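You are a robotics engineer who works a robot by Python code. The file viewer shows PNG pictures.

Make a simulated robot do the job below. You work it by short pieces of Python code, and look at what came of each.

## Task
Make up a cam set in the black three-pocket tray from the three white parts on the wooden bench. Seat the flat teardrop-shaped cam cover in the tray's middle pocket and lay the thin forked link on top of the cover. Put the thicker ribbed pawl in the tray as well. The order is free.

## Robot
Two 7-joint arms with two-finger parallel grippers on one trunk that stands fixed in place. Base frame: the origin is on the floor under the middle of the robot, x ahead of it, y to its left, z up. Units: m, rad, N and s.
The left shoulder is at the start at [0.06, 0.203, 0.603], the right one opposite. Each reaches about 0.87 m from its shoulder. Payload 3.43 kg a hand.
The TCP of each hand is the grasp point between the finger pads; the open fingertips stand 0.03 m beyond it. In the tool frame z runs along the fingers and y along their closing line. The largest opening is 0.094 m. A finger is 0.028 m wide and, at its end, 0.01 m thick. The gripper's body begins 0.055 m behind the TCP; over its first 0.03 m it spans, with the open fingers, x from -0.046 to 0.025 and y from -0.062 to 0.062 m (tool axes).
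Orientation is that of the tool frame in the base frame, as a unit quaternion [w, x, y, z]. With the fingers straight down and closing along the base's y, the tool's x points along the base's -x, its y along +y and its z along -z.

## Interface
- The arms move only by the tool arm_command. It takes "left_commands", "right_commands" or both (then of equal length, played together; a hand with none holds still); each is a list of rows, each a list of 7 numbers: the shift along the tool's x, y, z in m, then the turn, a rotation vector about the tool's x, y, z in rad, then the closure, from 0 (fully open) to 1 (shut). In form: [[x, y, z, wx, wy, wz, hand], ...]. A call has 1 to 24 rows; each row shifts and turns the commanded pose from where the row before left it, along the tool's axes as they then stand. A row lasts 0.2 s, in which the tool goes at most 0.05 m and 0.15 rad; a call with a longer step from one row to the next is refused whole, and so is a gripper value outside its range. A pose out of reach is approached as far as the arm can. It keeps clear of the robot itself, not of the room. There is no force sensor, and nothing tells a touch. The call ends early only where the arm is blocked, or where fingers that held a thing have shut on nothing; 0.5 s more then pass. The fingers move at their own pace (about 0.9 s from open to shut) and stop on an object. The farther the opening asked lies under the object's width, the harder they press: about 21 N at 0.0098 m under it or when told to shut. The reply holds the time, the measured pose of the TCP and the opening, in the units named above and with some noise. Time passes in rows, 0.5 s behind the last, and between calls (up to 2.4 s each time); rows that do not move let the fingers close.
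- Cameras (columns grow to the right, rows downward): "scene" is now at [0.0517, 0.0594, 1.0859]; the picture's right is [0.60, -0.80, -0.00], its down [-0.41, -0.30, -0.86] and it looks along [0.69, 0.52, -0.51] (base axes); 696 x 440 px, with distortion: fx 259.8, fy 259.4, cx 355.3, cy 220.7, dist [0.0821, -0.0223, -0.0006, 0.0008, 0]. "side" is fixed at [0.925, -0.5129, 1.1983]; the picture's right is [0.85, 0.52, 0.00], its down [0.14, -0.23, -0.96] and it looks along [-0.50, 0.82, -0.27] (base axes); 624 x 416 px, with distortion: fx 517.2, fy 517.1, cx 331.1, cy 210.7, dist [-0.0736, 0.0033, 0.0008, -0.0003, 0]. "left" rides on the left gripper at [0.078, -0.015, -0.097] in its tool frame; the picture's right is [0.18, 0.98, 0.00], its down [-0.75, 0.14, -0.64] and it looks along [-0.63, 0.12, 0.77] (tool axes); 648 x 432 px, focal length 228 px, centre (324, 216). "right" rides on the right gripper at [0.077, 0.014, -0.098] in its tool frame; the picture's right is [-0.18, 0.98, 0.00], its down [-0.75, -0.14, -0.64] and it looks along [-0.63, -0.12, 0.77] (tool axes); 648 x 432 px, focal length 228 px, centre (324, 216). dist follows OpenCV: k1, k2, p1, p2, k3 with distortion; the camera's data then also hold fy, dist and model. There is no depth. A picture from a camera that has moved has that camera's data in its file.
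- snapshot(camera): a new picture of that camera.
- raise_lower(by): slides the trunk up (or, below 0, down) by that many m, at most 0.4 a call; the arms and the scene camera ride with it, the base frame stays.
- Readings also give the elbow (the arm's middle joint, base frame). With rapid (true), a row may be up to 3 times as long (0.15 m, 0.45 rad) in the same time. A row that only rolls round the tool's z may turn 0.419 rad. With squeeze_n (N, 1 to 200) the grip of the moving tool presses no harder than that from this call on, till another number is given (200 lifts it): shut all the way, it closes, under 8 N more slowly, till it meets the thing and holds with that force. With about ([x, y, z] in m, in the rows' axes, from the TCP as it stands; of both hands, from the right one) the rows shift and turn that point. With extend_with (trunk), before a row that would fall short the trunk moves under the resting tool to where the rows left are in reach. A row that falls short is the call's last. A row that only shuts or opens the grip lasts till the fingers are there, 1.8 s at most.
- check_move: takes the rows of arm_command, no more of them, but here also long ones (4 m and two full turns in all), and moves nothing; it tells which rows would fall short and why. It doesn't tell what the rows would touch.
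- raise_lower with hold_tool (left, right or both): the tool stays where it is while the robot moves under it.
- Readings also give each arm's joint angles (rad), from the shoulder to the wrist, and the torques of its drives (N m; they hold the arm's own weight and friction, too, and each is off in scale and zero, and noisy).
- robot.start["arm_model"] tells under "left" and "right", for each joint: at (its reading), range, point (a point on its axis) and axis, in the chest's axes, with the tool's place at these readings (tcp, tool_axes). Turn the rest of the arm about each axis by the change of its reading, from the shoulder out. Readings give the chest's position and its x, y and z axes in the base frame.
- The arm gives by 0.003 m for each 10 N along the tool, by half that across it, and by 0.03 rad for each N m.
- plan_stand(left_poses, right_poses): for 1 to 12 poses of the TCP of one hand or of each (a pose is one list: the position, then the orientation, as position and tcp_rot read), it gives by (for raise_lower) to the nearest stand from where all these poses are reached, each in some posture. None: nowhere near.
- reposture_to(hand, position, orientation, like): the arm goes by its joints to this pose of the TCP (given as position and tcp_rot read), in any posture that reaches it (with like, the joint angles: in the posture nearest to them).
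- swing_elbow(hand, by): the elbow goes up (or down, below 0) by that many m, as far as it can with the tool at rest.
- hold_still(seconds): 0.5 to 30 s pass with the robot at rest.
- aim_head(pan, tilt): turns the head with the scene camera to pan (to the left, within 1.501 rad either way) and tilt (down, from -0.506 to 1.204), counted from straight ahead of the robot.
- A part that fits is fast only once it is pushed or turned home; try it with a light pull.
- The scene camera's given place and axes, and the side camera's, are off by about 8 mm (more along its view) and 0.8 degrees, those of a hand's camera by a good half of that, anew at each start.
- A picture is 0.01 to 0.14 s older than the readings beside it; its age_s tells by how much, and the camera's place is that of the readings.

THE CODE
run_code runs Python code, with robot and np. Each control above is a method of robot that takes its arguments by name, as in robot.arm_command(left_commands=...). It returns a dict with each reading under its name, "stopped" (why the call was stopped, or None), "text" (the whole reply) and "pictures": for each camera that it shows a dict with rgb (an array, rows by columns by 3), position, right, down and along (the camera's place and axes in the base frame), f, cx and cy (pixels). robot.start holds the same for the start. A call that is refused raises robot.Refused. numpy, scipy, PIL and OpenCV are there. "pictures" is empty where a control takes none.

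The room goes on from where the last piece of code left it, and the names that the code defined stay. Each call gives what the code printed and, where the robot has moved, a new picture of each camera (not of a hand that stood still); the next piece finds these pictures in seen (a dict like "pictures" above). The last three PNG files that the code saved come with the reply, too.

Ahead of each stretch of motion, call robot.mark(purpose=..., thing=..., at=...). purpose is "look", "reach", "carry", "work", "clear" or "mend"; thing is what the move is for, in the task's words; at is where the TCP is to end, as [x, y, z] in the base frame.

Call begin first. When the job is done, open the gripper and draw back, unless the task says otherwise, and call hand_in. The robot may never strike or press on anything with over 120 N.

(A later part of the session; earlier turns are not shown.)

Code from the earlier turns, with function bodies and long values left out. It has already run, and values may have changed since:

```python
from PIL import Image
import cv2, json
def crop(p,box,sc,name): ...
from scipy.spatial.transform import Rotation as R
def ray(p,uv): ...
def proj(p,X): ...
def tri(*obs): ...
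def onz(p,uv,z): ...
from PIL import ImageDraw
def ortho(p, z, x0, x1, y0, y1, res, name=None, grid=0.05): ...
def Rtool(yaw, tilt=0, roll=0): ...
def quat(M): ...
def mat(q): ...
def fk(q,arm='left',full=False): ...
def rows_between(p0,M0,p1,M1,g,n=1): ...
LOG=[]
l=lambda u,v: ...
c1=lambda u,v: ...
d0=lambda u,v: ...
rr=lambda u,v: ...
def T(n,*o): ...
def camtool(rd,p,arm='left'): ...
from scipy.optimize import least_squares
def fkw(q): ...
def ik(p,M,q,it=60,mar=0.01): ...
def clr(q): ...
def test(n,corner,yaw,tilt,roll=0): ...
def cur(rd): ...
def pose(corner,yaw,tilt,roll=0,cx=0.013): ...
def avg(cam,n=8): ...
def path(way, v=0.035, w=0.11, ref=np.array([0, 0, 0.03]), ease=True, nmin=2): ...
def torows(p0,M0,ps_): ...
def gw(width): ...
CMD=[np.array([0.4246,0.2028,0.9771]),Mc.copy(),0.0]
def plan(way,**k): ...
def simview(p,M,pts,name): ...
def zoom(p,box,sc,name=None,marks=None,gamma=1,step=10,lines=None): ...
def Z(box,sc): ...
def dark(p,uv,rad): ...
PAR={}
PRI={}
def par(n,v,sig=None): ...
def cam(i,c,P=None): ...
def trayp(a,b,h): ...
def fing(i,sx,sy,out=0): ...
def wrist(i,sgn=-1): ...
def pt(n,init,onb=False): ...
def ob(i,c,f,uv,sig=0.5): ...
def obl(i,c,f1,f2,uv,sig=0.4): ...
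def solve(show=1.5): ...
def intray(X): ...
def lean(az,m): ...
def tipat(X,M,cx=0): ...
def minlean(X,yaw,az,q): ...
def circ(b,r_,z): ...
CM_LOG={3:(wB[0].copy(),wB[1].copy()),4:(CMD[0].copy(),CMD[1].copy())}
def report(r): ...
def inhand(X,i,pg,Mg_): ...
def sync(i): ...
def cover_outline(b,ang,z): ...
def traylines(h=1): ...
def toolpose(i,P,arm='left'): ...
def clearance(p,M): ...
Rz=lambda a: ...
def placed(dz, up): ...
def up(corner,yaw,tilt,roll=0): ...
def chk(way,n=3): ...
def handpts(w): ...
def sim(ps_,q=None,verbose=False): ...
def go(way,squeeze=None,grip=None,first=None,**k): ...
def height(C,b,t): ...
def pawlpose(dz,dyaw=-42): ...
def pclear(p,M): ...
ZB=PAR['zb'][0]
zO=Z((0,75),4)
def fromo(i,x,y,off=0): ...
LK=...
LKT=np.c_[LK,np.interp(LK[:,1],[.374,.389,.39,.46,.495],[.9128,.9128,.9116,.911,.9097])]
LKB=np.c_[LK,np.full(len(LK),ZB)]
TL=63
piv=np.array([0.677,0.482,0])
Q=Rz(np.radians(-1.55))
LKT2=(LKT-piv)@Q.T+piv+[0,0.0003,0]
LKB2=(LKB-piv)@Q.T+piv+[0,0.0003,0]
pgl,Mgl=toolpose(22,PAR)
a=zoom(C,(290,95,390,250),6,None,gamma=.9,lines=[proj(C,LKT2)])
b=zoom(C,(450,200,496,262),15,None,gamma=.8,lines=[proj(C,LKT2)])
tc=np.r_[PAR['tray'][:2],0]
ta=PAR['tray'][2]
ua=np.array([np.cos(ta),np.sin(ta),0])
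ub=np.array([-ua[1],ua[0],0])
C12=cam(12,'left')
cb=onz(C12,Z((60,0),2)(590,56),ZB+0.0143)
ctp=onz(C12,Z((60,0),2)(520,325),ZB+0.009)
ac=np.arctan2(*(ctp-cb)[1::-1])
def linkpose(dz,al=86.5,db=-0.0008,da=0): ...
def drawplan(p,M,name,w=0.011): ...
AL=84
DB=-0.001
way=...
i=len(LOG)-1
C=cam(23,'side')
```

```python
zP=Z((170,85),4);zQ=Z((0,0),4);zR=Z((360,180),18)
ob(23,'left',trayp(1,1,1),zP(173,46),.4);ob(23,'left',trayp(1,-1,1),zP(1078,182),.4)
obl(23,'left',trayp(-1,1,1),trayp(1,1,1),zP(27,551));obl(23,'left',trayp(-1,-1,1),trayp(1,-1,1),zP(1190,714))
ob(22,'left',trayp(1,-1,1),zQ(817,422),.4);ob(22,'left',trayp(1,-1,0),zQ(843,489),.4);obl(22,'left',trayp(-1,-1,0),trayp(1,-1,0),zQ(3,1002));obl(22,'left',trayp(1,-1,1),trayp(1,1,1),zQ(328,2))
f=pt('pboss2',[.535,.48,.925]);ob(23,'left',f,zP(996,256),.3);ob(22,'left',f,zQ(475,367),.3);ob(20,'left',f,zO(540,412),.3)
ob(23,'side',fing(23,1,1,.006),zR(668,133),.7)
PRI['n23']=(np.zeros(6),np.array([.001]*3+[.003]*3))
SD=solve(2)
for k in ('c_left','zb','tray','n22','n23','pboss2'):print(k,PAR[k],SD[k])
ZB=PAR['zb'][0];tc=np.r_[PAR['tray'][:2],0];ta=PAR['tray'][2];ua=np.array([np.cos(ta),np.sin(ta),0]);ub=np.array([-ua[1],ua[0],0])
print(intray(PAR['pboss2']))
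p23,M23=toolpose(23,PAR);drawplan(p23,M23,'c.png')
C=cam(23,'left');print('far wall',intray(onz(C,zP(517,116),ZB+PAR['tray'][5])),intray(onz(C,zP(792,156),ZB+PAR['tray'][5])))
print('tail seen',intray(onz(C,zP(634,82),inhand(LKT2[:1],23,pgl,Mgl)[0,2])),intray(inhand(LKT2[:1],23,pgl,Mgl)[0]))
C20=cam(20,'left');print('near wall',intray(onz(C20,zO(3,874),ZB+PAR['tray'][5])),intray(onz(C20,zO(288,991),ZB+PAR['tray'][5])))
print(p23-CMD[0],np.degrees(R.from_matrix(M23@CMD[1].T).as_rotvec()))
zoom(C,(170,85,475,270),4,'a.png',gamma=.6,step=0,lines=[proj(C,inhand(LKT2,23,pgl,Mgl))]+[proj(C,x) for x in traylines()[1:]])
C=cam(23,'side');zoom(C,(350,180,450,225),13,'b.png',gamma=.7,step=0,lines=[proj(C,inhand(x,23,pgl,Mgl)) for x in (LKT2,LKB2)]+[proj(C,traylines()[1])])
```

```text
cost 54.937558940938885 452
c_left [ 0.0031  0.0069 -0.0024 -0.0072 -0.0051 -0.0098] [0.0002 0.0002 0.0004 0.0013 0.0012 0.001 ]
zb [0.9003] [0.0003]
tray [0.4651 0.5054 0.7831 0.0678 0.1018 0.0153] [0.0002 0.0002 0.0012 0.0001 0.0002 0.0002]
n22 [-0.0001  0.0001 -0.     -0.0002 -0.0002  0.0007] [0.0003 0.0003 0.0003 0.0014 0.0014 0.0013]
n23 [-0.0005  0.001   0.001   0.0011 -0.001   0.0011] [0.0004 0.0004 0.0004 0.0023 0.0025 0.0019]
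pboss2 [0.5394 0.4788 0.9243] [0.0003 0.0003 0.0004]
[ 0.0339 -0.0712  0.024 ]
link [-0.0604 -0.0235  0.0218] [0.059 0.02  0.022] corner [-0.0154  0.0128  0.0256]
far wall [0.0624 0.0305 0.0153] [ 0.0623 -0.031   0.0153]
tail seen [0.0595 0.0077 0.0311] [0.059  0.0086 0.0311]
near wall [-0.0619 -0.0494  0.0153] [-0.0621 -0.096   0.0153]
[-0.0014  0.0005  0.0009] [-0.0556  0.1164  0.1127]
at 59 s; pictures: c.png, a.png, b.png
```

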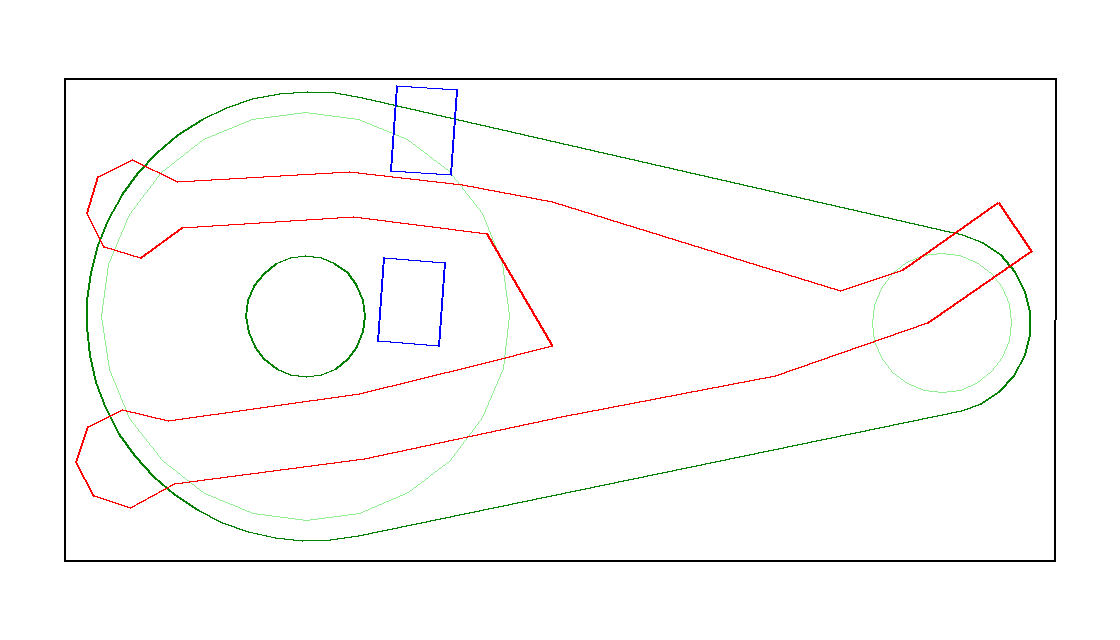

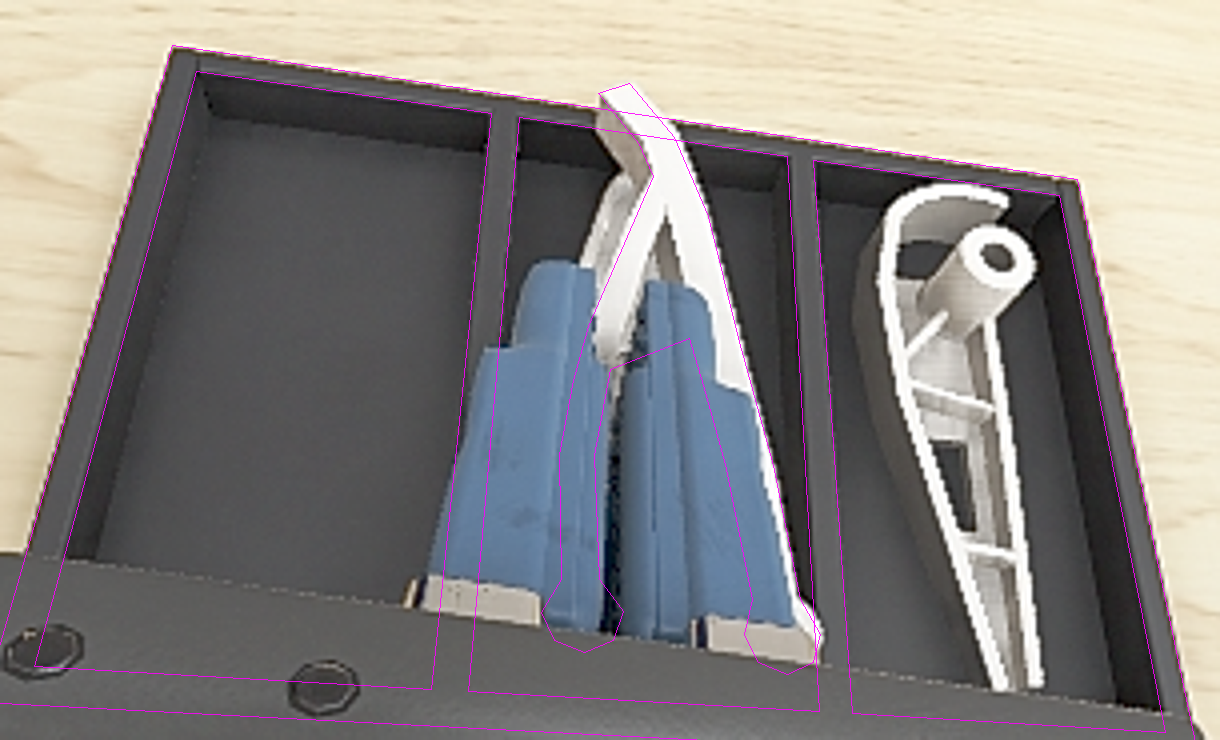

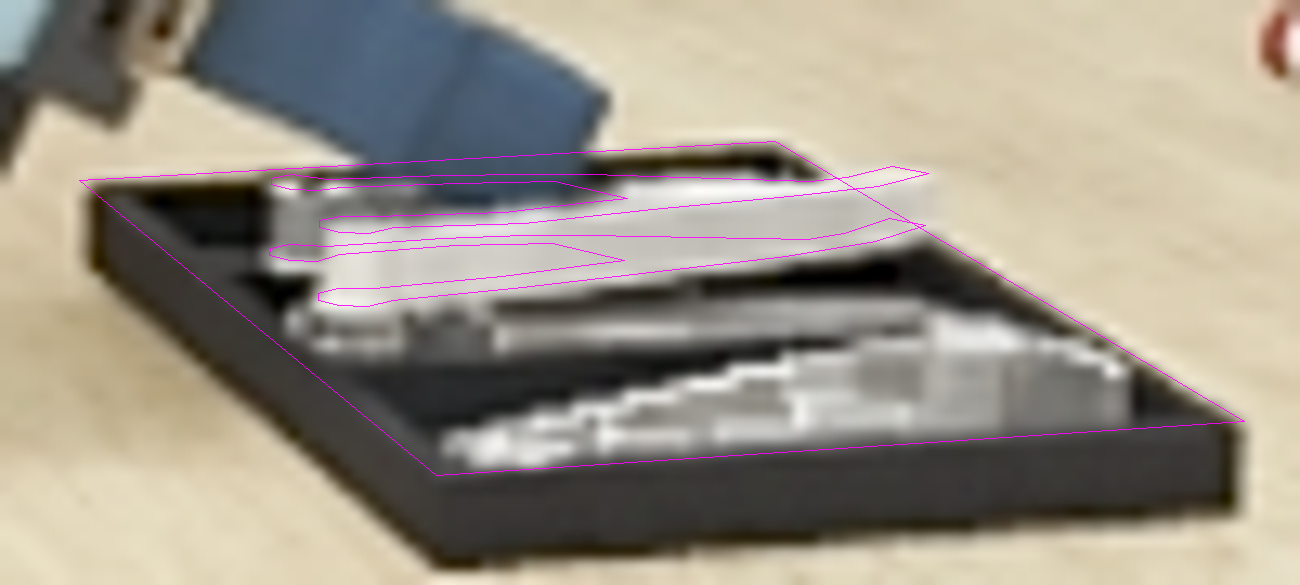

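```python
CMD[0]=p23.copy()
sh=0.0012*ua-0.0013*ub
r=go([(p23+sh+[0,0,-0.0045],CMD[1],1.0),(p23+sh+[0,0,-0.0125],CMD[1],1.0)],v=0.003)
i=len(LOG)-1;C=cam(i,'left');zoom(C,(170,70,475,270),4,'a.png',gamma=.6,step=0,lines=[proj(C,inhand(LKT2,i,pgl,Mgl))]+[proj(C,x) for x in traylines()[1:]])
C=cam(i,'side');zoom(C,(350,180,450,225),13,'b.png',gamma=.7,step=0,lines=[proj(C,inhand(x,i,pgl,Mgl)) for x in (LKT2,)])
drawplan(*toolpose(i,PAR),'c.png')
```

```text
6 rows; max step 0.0028 0.0
ik err 0.0000 arm clr 0.148 finger z 0.913 body z 0.923 [-0.6  -0.42 -0.49  1.9   1.69 -0.97  1.08]
# 24 stopped None t 60.6 pos [0.4316 0.4903 0.9419] err [-0.1063  0.0923  2.3526] rot [ 0.1704 -0.4329 -0.0429] w 0.0065
  q [-0.597, -0.417, -0.49, 1.897, 1.682, -0.969, 1.086] tau [-0.32, 4.07, 3.58, -2.35, 0.73, -0.38, -0.03] chest [0.0011, -0.0002, 0.6948]
link [-0.0592 -0.0254  0.011 ] [0.0603 0.0182 0.0119] corner [-0.0141  0.0109  0.0149]
at 61 s; pictures: scene, left, side, a.png, b.png, c.png
```

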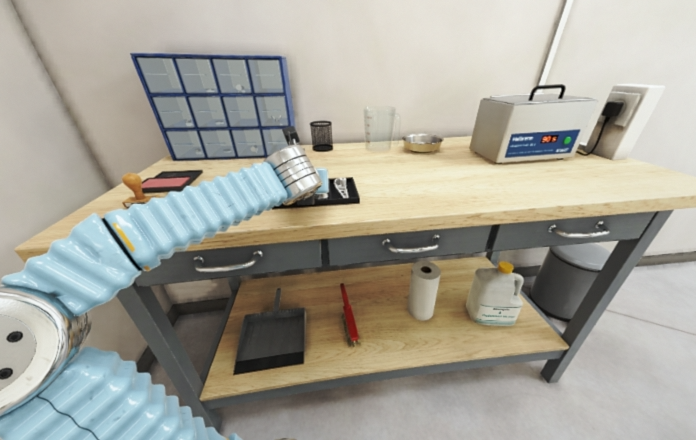

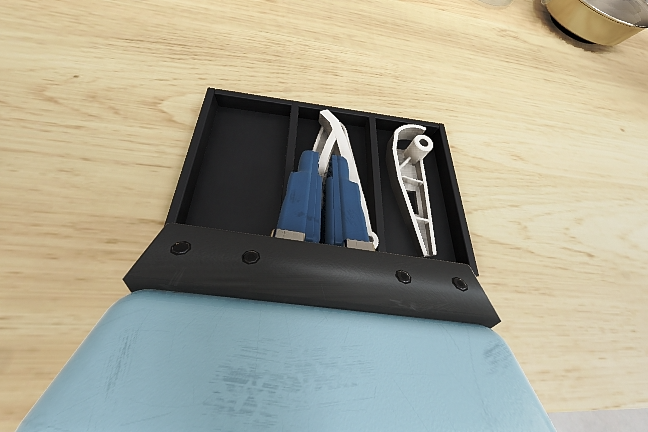

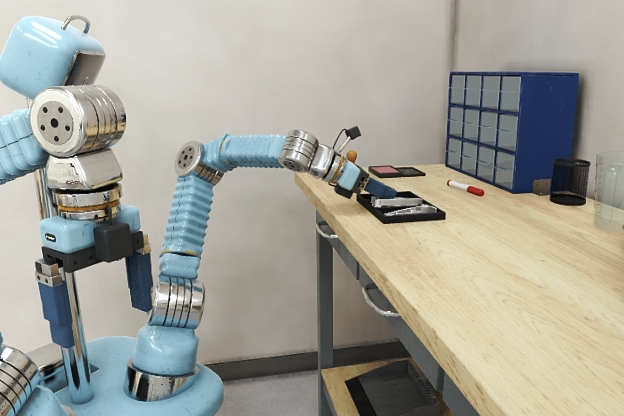

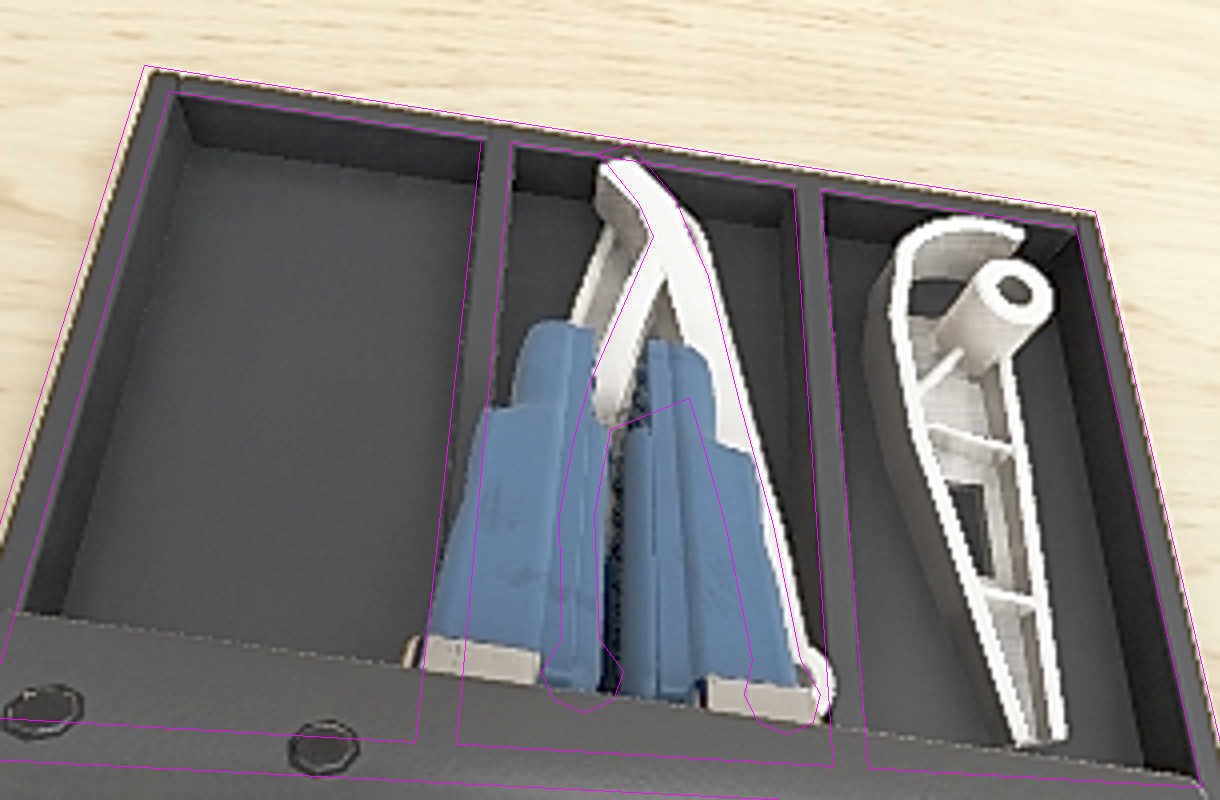

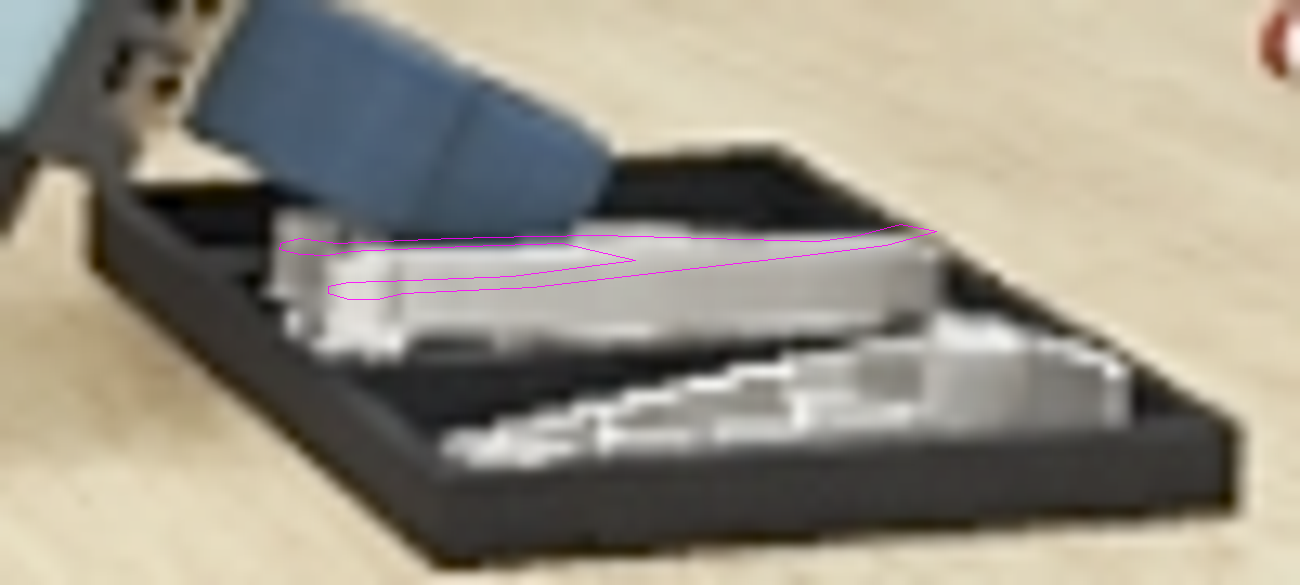

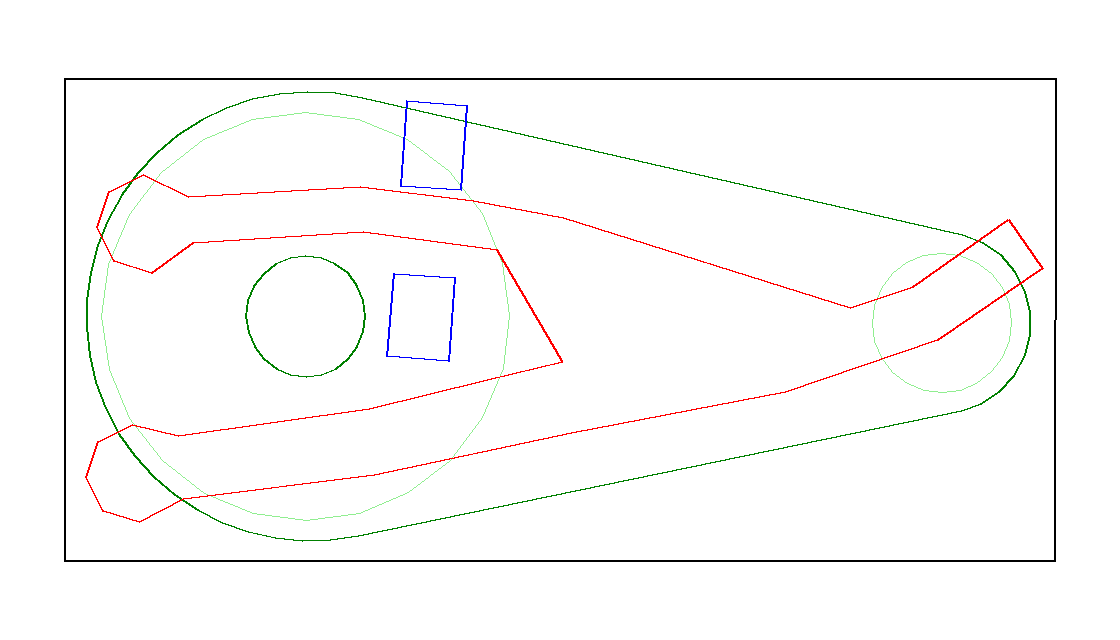

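```python
zS=Z((170,70),4)
CM_LOG.pop(24,None)
ob(24,'left',trayp(1,1,1),zS(153,70),.4);ob(24,'left',trayp(1,-1,1),zS(1096,214),.4)
obl(24,'left',trayp(-1,1,1),trayp(1,1,1),zS(2,547),.6);obl(24,'left',trayp(-1,-1,1),trayp(1,-1,1),zS(1217,735),.6)
ob(24,'left',pt('pboss2',0),zS(1015,289),.3)
PRI['n24']=(np.zeros(6),np.array([.001]*3+[.003]*3))
SD=solve(2);print(PAR['n24'],PAR['n23'])
p24,M24=toolpose(24,PAR);drawplan(p24,M24,'c.png');print(p24-CMD[0])
A,_=avg('side',4);C=cam(24,'side');C['rgb']=A['rgb']
a=zoom(C,(360,185,430,215),18,None,gamma=.8,step=5);C=cam(20,'side');b=zoom(C,(360,185,430,215),18,None,gamma=.8,step=5)
Image.fromarray(np.vstack([np.array(a),np.array(b)])).save('a.png')
a=zoom(cam(24,'left'),(295,95,395,260),6,None,gamma=.9);b=zoom(cam(23,'left'),(295,95,395,260),6,None,gamma=.9)
Image.fromarray(np.hstack([np.array(a),np.array(b)])).save('b.png')
zoom(cam(24,'scene'),(285,160,365,215),14,'c.png',gamma=.7)
```

```text
cost 56.167447672117646 466
[-0.001   0.0002  0.0003  0.0013  0.0007  0.001 ] [-0.0004  0.001   0.0009  0.0011 -0.0012  0.0009]
link [-0.0598 -0.0246  0.0121] [0.0596 0.0189 0.013 ] corner [-0.0147  0.0117  0.0161]
[-0.0007 -0.0004  0.0028]
at 61 s; pictures: a.png, b.png, c.png
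```

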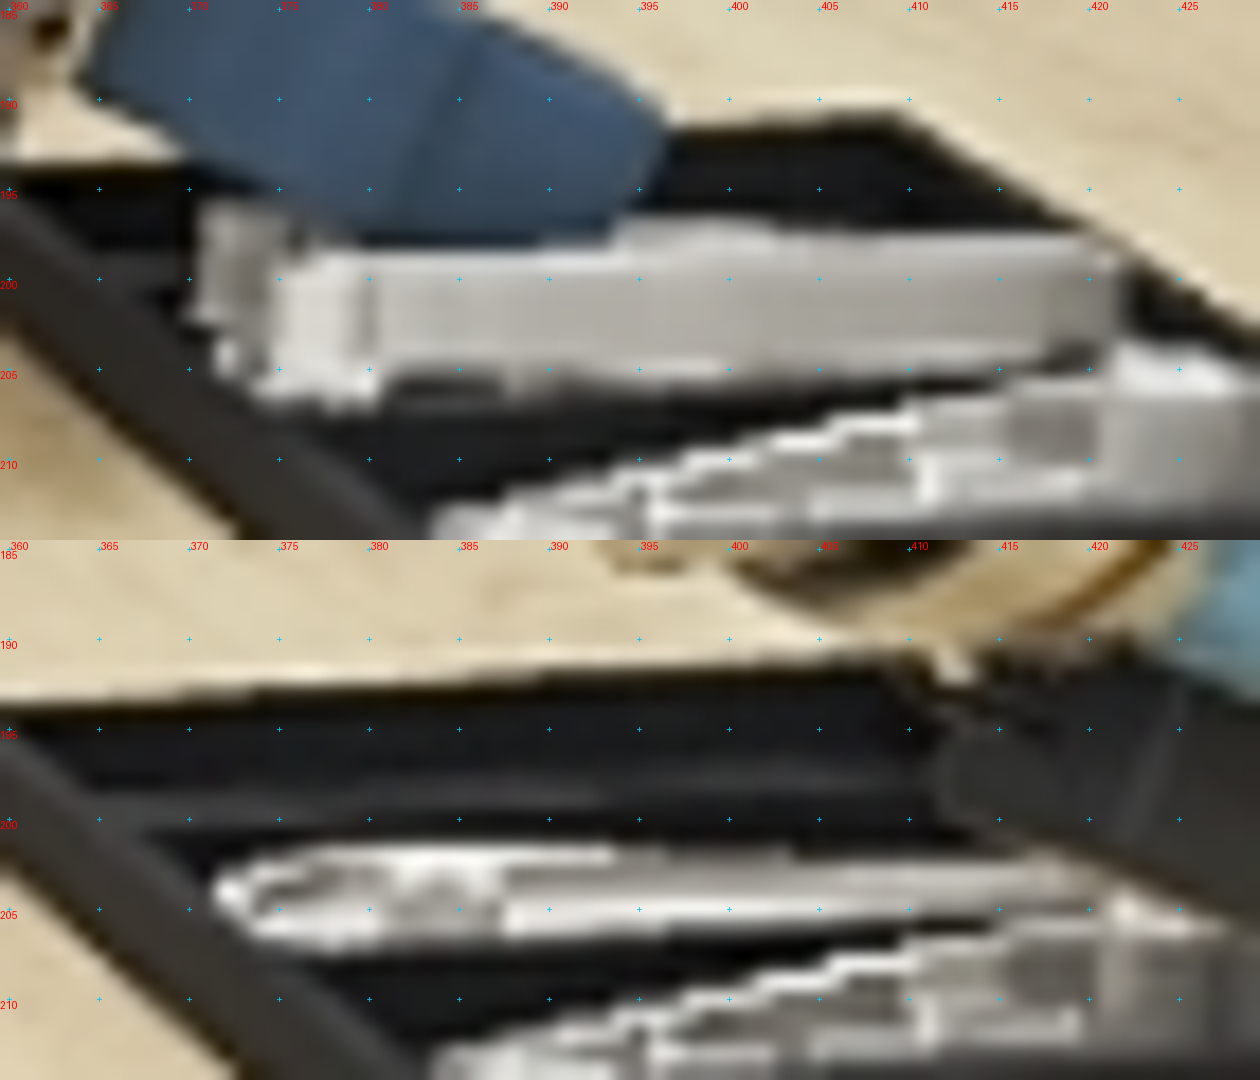

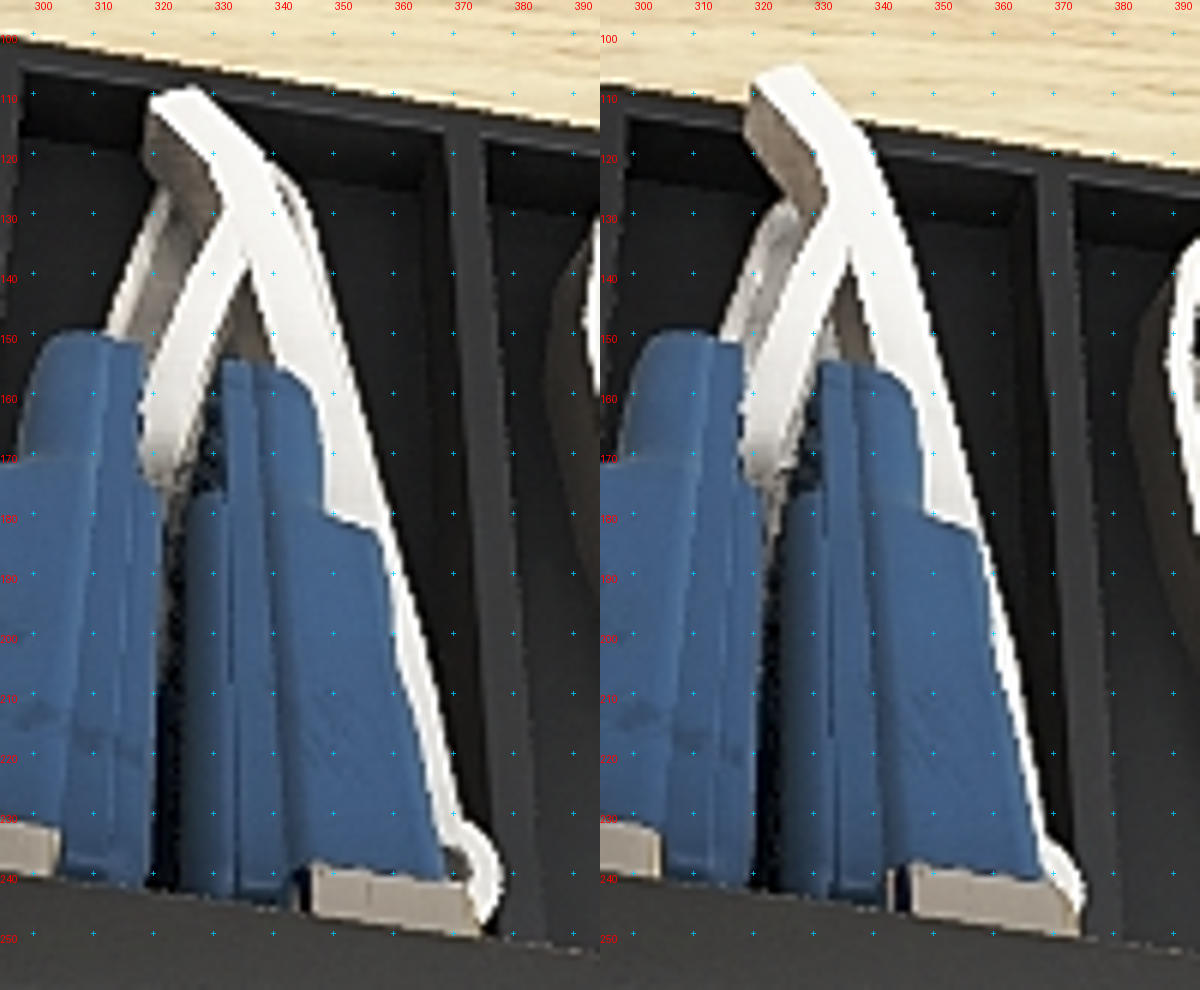

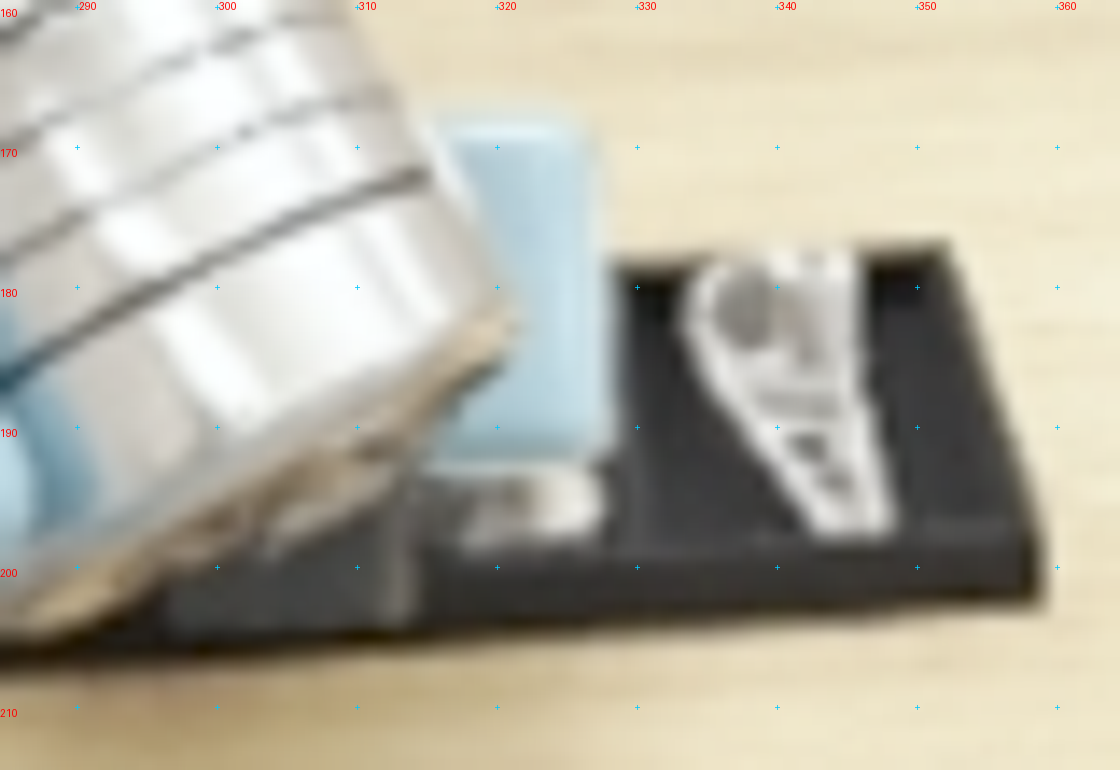

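```python
zT=Z((295,95),6);zU=Z((360,185),18)
p23,M23=toolpose(23,PAR)
Qc=Rz(np.radians(-1.55));mp=lambda X:((np.array(X)-piv)@Qc.T+piv+[0,.0003,0]-pgl)@Mgl
FE=[('left',mp(PAR['lkt2']),zT(203,64),zT(195,85),.4),('left',mp(PAR['lkt']),zT(152,81),zT(149,98),.4),('left',mp([.6765,.471,.9105]),zT(231,197),zT(225,210),.6),('left',mp(PAR['crotch']),zT(248,243),zT(248,258),.7),
('left',mp([.694,.386,.9128]),zT(440,835),zT(463,820),.5),('left',mp([.6965,.380,.9128]),zT(485,895),zT(502,885),.6),
('side',mp([.659,.377,.901]),(369.7,199.8),(369.7,202.2),.4),('side',mp([.6903,.3803,.9128]),(376.7,196.7),(377.4,198.9),.5),('side',mp(PAR['lkt2']),(421.5,192.7),(422,198.5),.5)]
c0=np.array([-.011,0,.024])
def mv(x,X):return (X-c0)@cv2.Rodrigues(x[3:])[0].T+c0+x[:3]
def res(x):
    o=[]
    for c,X,u0,u1,sg in FE:o.append((proj(cam(24,c),p24+M24@mv(x,X))[0]-proj(cam(23,c),p23+M23@X)[0]-(np.array(u1)-u0))/sg)
    return np.concatenate(o+[x/np.array([.002,.0003,.002,.02,.1,.02])])
so=least_squares(res,np.zeros(6),x_scale=.001);print(so.x[:3],np.degrees(so.x[3:]),so.fun.round(1))
LB=np.array([intray(p24+M24@mv(so.x,x)) for x in (LKB2-pgl)@Mgl])
for k in (0,8,10,12,13,15,16,17,18,20):print(k,LK[k],LB[k])
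T('cover boss',(cam(12,'left'),Z((60,0),2)(590,56)),(cam(20,'side'),zU(433,855-540)))
X,_=tri((cam(12,'left'),Z((60,0),2)(590,56)),(cam(20,'side'),zU(433,855-540)));print(intray(X))
for b_ in (-0.03,0.03):print(intray(onz(cam(20,'side'),(372.8,207.5),ZB+.0153)))
zoom(cam(13,'left'),(0,260,50,300),20,'a.png');zoom(cam(19,'left'),(270,95,335,145),18,'b.png');zoom(cam(12,'left'),(0,70,70,130),14,'c.png')
```

```text
[ 0.0018  0.0003 -0.0012] [ 0.4426 -4.0023  0.0298] [ 0.8  0.2 -0.8  1.2  0.7 -0.6 -0.5 -1.9 -1.8  0.6  0.9 -0.9  0.2 -0.2
 -0.5  0.8 -1.1 -1.1  0.9  1.  -0.6  0.4 -0.7  0. ]
0 [0.6735 0.4952] [0.0586 0.0077 0.0097]
8 [0.6903 0.3741] [-0.0604 -0.0194  0.0169]
10 [0.6841 0.3803] [-0.0548 -0.0127  0.0166]
12 [0.6845 0.41  ] [-0.0252 -0.0106  0.0148]
13 [0.682 0.425] [-0.0105 -0.0068  0.0139]
15 [0.666  0.4275] [-0.0094  0.0093  0.0139]
16 [0.6625 0.411 ] [-0.0261  0.0114  0.015 ]
17 [0.6622 0.3895] [-0.0475  0.0099  0.0163]
18 [0.6655 0.3841] [-0.0526  0.0061  0.0166]
20 [0.6593 0.3779] [-0.0593  0.0118  0.017 ]
cover boss [0.442  0.4825 0.9175] [0.0002 0.0002]
[-0.0326  0.0002  0.0172]
[-0.0675 -0.0325  0.0153]
[-0.0675 -0.0325  0.0153]
at 61 s; pictures: a.png, b.png, c.png
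```

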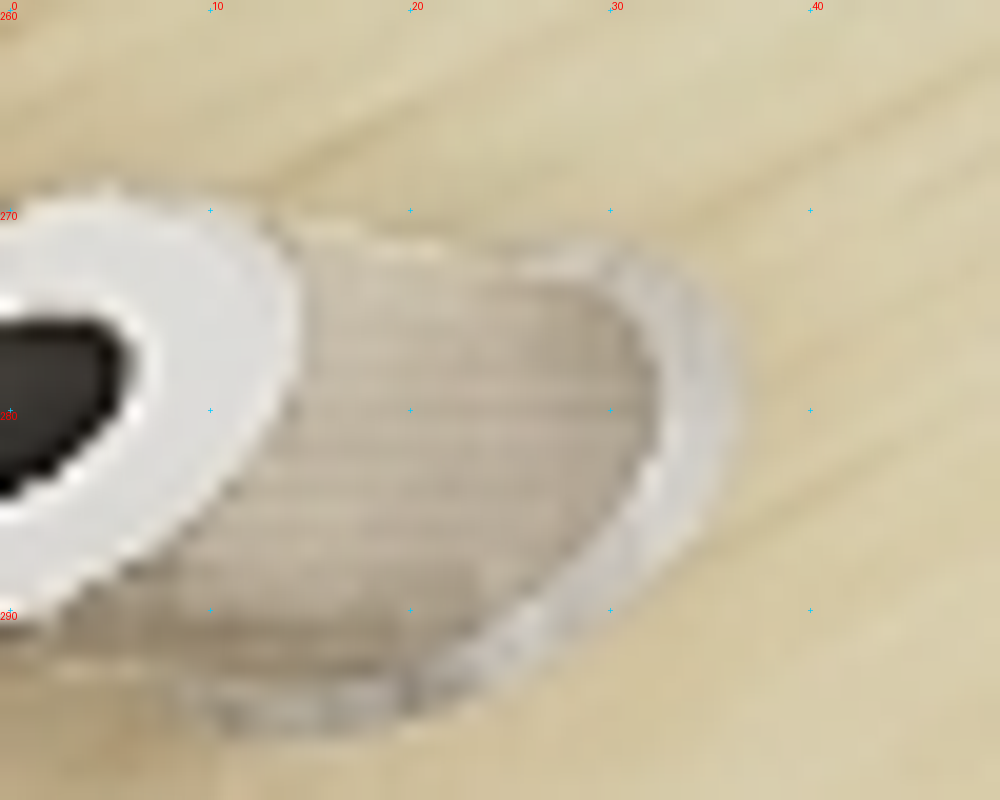

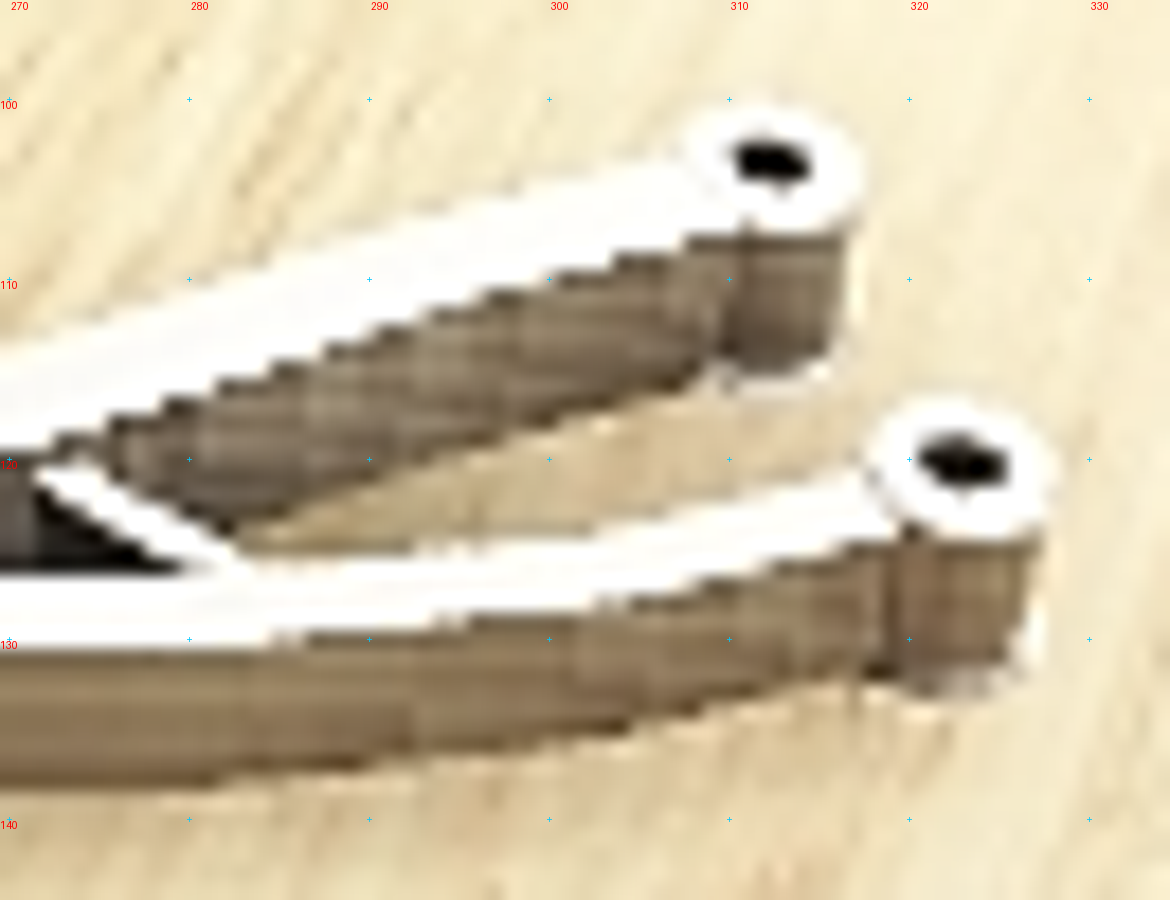

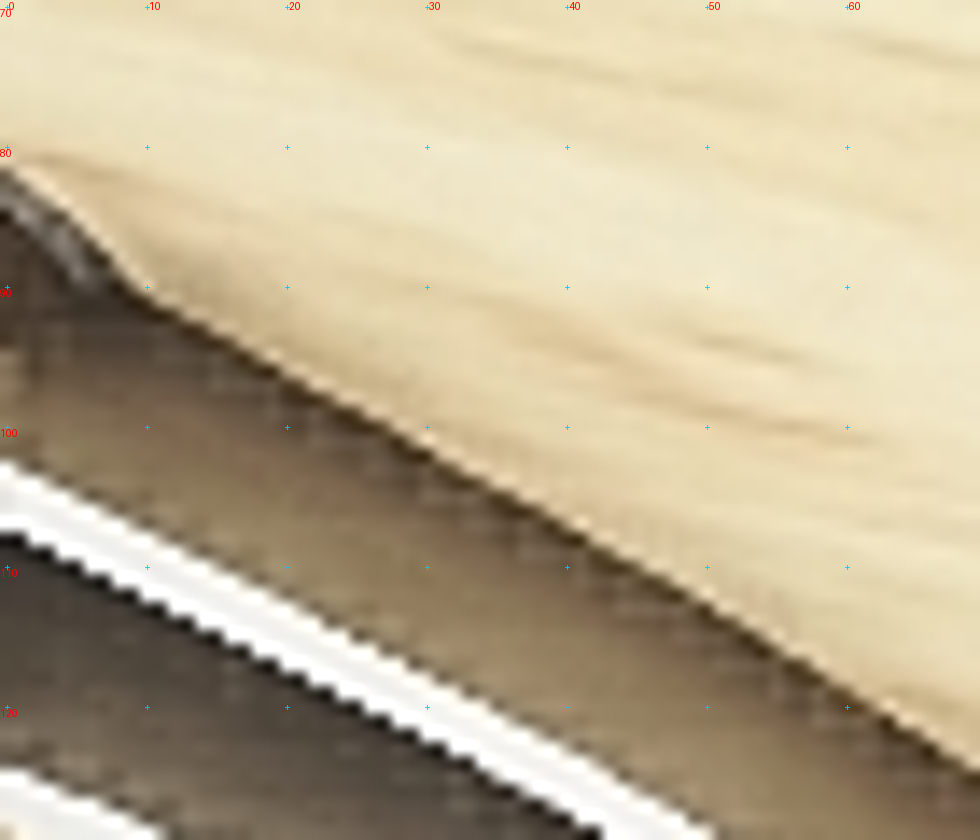

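```python
C13=cam(13,'left');zV=Z((0,260),20)
top=onz(C13,zV(300,310),PAR['lk1'][2]);print('top edge',top-PAR['lk1'],[np.round((onz(C13,zV(*uv),PAR['lk1'][2])-PAR['lk1'])[:2],4) for uv in((110,195),(280,420),(150,550),(135,350),(0,500))])
for uv in ((600,243),(700,300),(742,390),(715,520),(600,620),(450,715),(300,742)):
    d=(onz(C13,zV(*uv),ZB+0.0007)-PAR['lk1'])[:2];print(d,np.linalg.norm(d).round(4))
Lw=lambda X:p24+mv(so.x,np.array([mp(x) for x in X]))@M24.T
C=cam(24,'side');C['rgb']=A['rgb']
zoom(C,(360,188,392,212),36,'a.png',gamma=.6,step=0,lines=[proj(C,Lw(circ(PAR[k],rr_,z))) for k in('lk1','lk2') for rr_,z in((.008,ZB),(.0062,.9128))]+[proj(C,traylines()[3]),proj(C,traylines()[1])])
```

```text
top edge [ 0.0029 -0.0059  0.    ] [array([0.006 , 0.0005]), array([-0.0003, -0.0071]), array([-0.004 , -0.0058]), array([ 0.0015, -0.0025]), array([-0.0028, -0.0015])]
[ 0.0071 -0.0017] 0.0073
[ 0.0055 -0.0053] 0.0076
[ 0.0028 -0.0078] 0.0083
[-0.0012 -0.009 ] 0.0091
[-0.0043 -0.0075] 0.0086
[-0.0073 -0.005 ] 0.0088
[-0.0082 -0.0015] 0.0083
at 61 s; pictures: a.png
```

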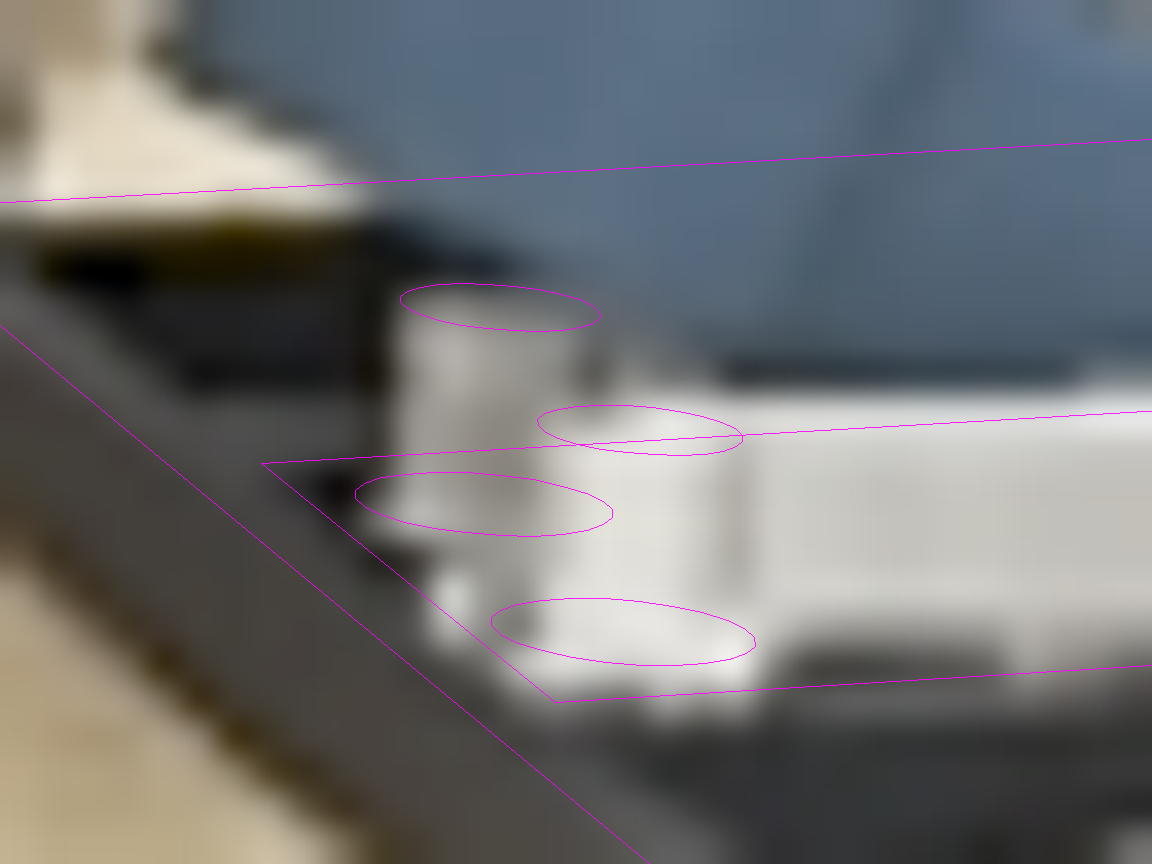

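```python
xs=so.x.copy();xs[3]=0;xs[5]=0;xs[1]=0;xs[4]=np.radians(-3.6);xs[[0,2]]*=0.8
tl=lambda X:np.array([mv(xs,mp(x)) for x in X])
LT=np.r_[tl(LKB),tl(circ(PAR['lk1'],.0083,ZB)),tl(circ(PAR['lk2'],.0083,ZB))];LTT=tl(LKT)
def ext(p,M):
    o=np.array([intray(x) for x in LT@M.T+p]);print('ext',o.min(0),o.max(0),'tail',o[0],'eye1',o[31:56].min(0),'eye2',o[56:].min(0),'gap',o[12],o[16],'corner',intray(p+M@[-.014,0,.03]));return o
o=ext(p24,M24)
n_=np.cross(LT[8]-LT[0],LT[20]-LT[0]);n_=M24@n_/np.linalg.norm(n_);n_*=np.sign(n_[2])
rv=np.cross(n_,[0,0,1]);print(np.degrees(rv))
def lp(frac,ztail):
    M=Rz(np.radians(2.2))@R.from_rotvec(rv*frac).as_matrix()@M24;p=p24.copy();o=np.array([intray(x) for x in LT@M.T+p])
    p+=(0.0002-(o[:,0].min()+o[:,0].max())/2)*ua+(0.0002-(o[12,1]+o[16,1])/2)*ub+[0,0,ztail-o[0,2]]
    return p,M
ext(*lp(0.2,0.0112));ext(*lp(1,0.0096))
robot.mark(purpose="mend",thing="forked link",at=[float(x) for x in lp(1,0.0096)[0]])
r=go([lp(0.2,0.0112)+(1.0,),lp(0.3,0.011)+(1.0,),lp(1,0.0096)+(1.0,)],v=0.002,w=0.02)
i=len(LOG)-1;p,M=toolpose(i,PAR);ext(p,M)
C=cam(i,'left');zoom(C,(170,70,475,290),4,'a.png',gamma=.6,step=0,lines=[proj(C,LTT@M.T+p)]+[proj(C,x) for x in traylines()[1:]])
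C=cam(i,'side');a=zoom(C,(360,185,430,215),18,None,gamma=.7,step=0,lines=[proj(C,LTT@M.T+p)]);b=zoom(C,(360,185,430,215),18,None,gamma=.7,step=5)
Image.fromarray(np.vstack([np.array(a),np.array(b)])).save('b.png')
```

```text
ext [-0.0626 -0.0267  0.0098] [0.0587 0.021  0.0164] tail [0.0587 0.0074 0.0098] eye1 [-0.0626 -0.0267  0.0154] eye2 [-0.0612  0.0045  0.0155] gap [-0.0252 -0.0103  0.0144] [-0.0259  0.0117  0.0145] corner [-0.0147  0.0117  0.0161]
[ 2.1007 -2.3367  0.    ]
ext [-0.0599 -0.0283  0.0112] [0.0603 0.0194 0.0164] tail [0.0603 0.0101 0.0112] eye1 [-0.0599 -0.0283  0.0157] eye2 [-0.0598  0.0029  0.0157] gap [-0.0229 -0.0108  0.0148] [-0.0245  0.0112  0.0149] corner [-0.0133  0.0116  0.0166]
ext [-0.06   -0.0283  0.0095] [0.0604 0.0194 0.0096] tail [0.0604 0.0101 0.0096] eye1 [-0.06   -0.0283  0.0095] eye2 [-0.0599  0.0029  0.0095] gap [-0.0229 -0.0108  0.0096] [-0.0245  0.0112  0.0096] corner [-0.0134  0.0116  0.0118]
7 rows; max step 0.002 0.017
ik err 0.0001 arm clr 0.138 finger z 0.912 body z 0.917 [-0.57 -0.41 -0.47  1.96  1.57 -0.97  1.21]
# 25 stopped None t 62.1 pos [0.4317 0.4891 0.9408] err [0.1746 0.04   3.9389] rot [ 0.1726 -0.3924 -0.1013] w 0.0065
  q [-0.567, -0.412, -0.468, 1.95, 1.571, -0.962, 1.213] tau [-0.32, 4.31, 2.89, -1.73, 1.27, -0.21, -0.11] chest [0.0009, -0.0003, 0.6949]
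ext [-0.06   -0.0289  0.0122] [0.0604 0.0188 0.0131] tail [0.0604 0.0093 0.0131] eye1 [-0.06   -0.0289  0.0123] eye2 [-0.0599  0.0024  0.0122] gap [-0.023  -0.0114  0.0126] [-0.0245  0.0106  0.0125] corner [-0.0134  0.0109  0.0147]
at 62 s; pictures: scene, left, side, a.png, b.png
```

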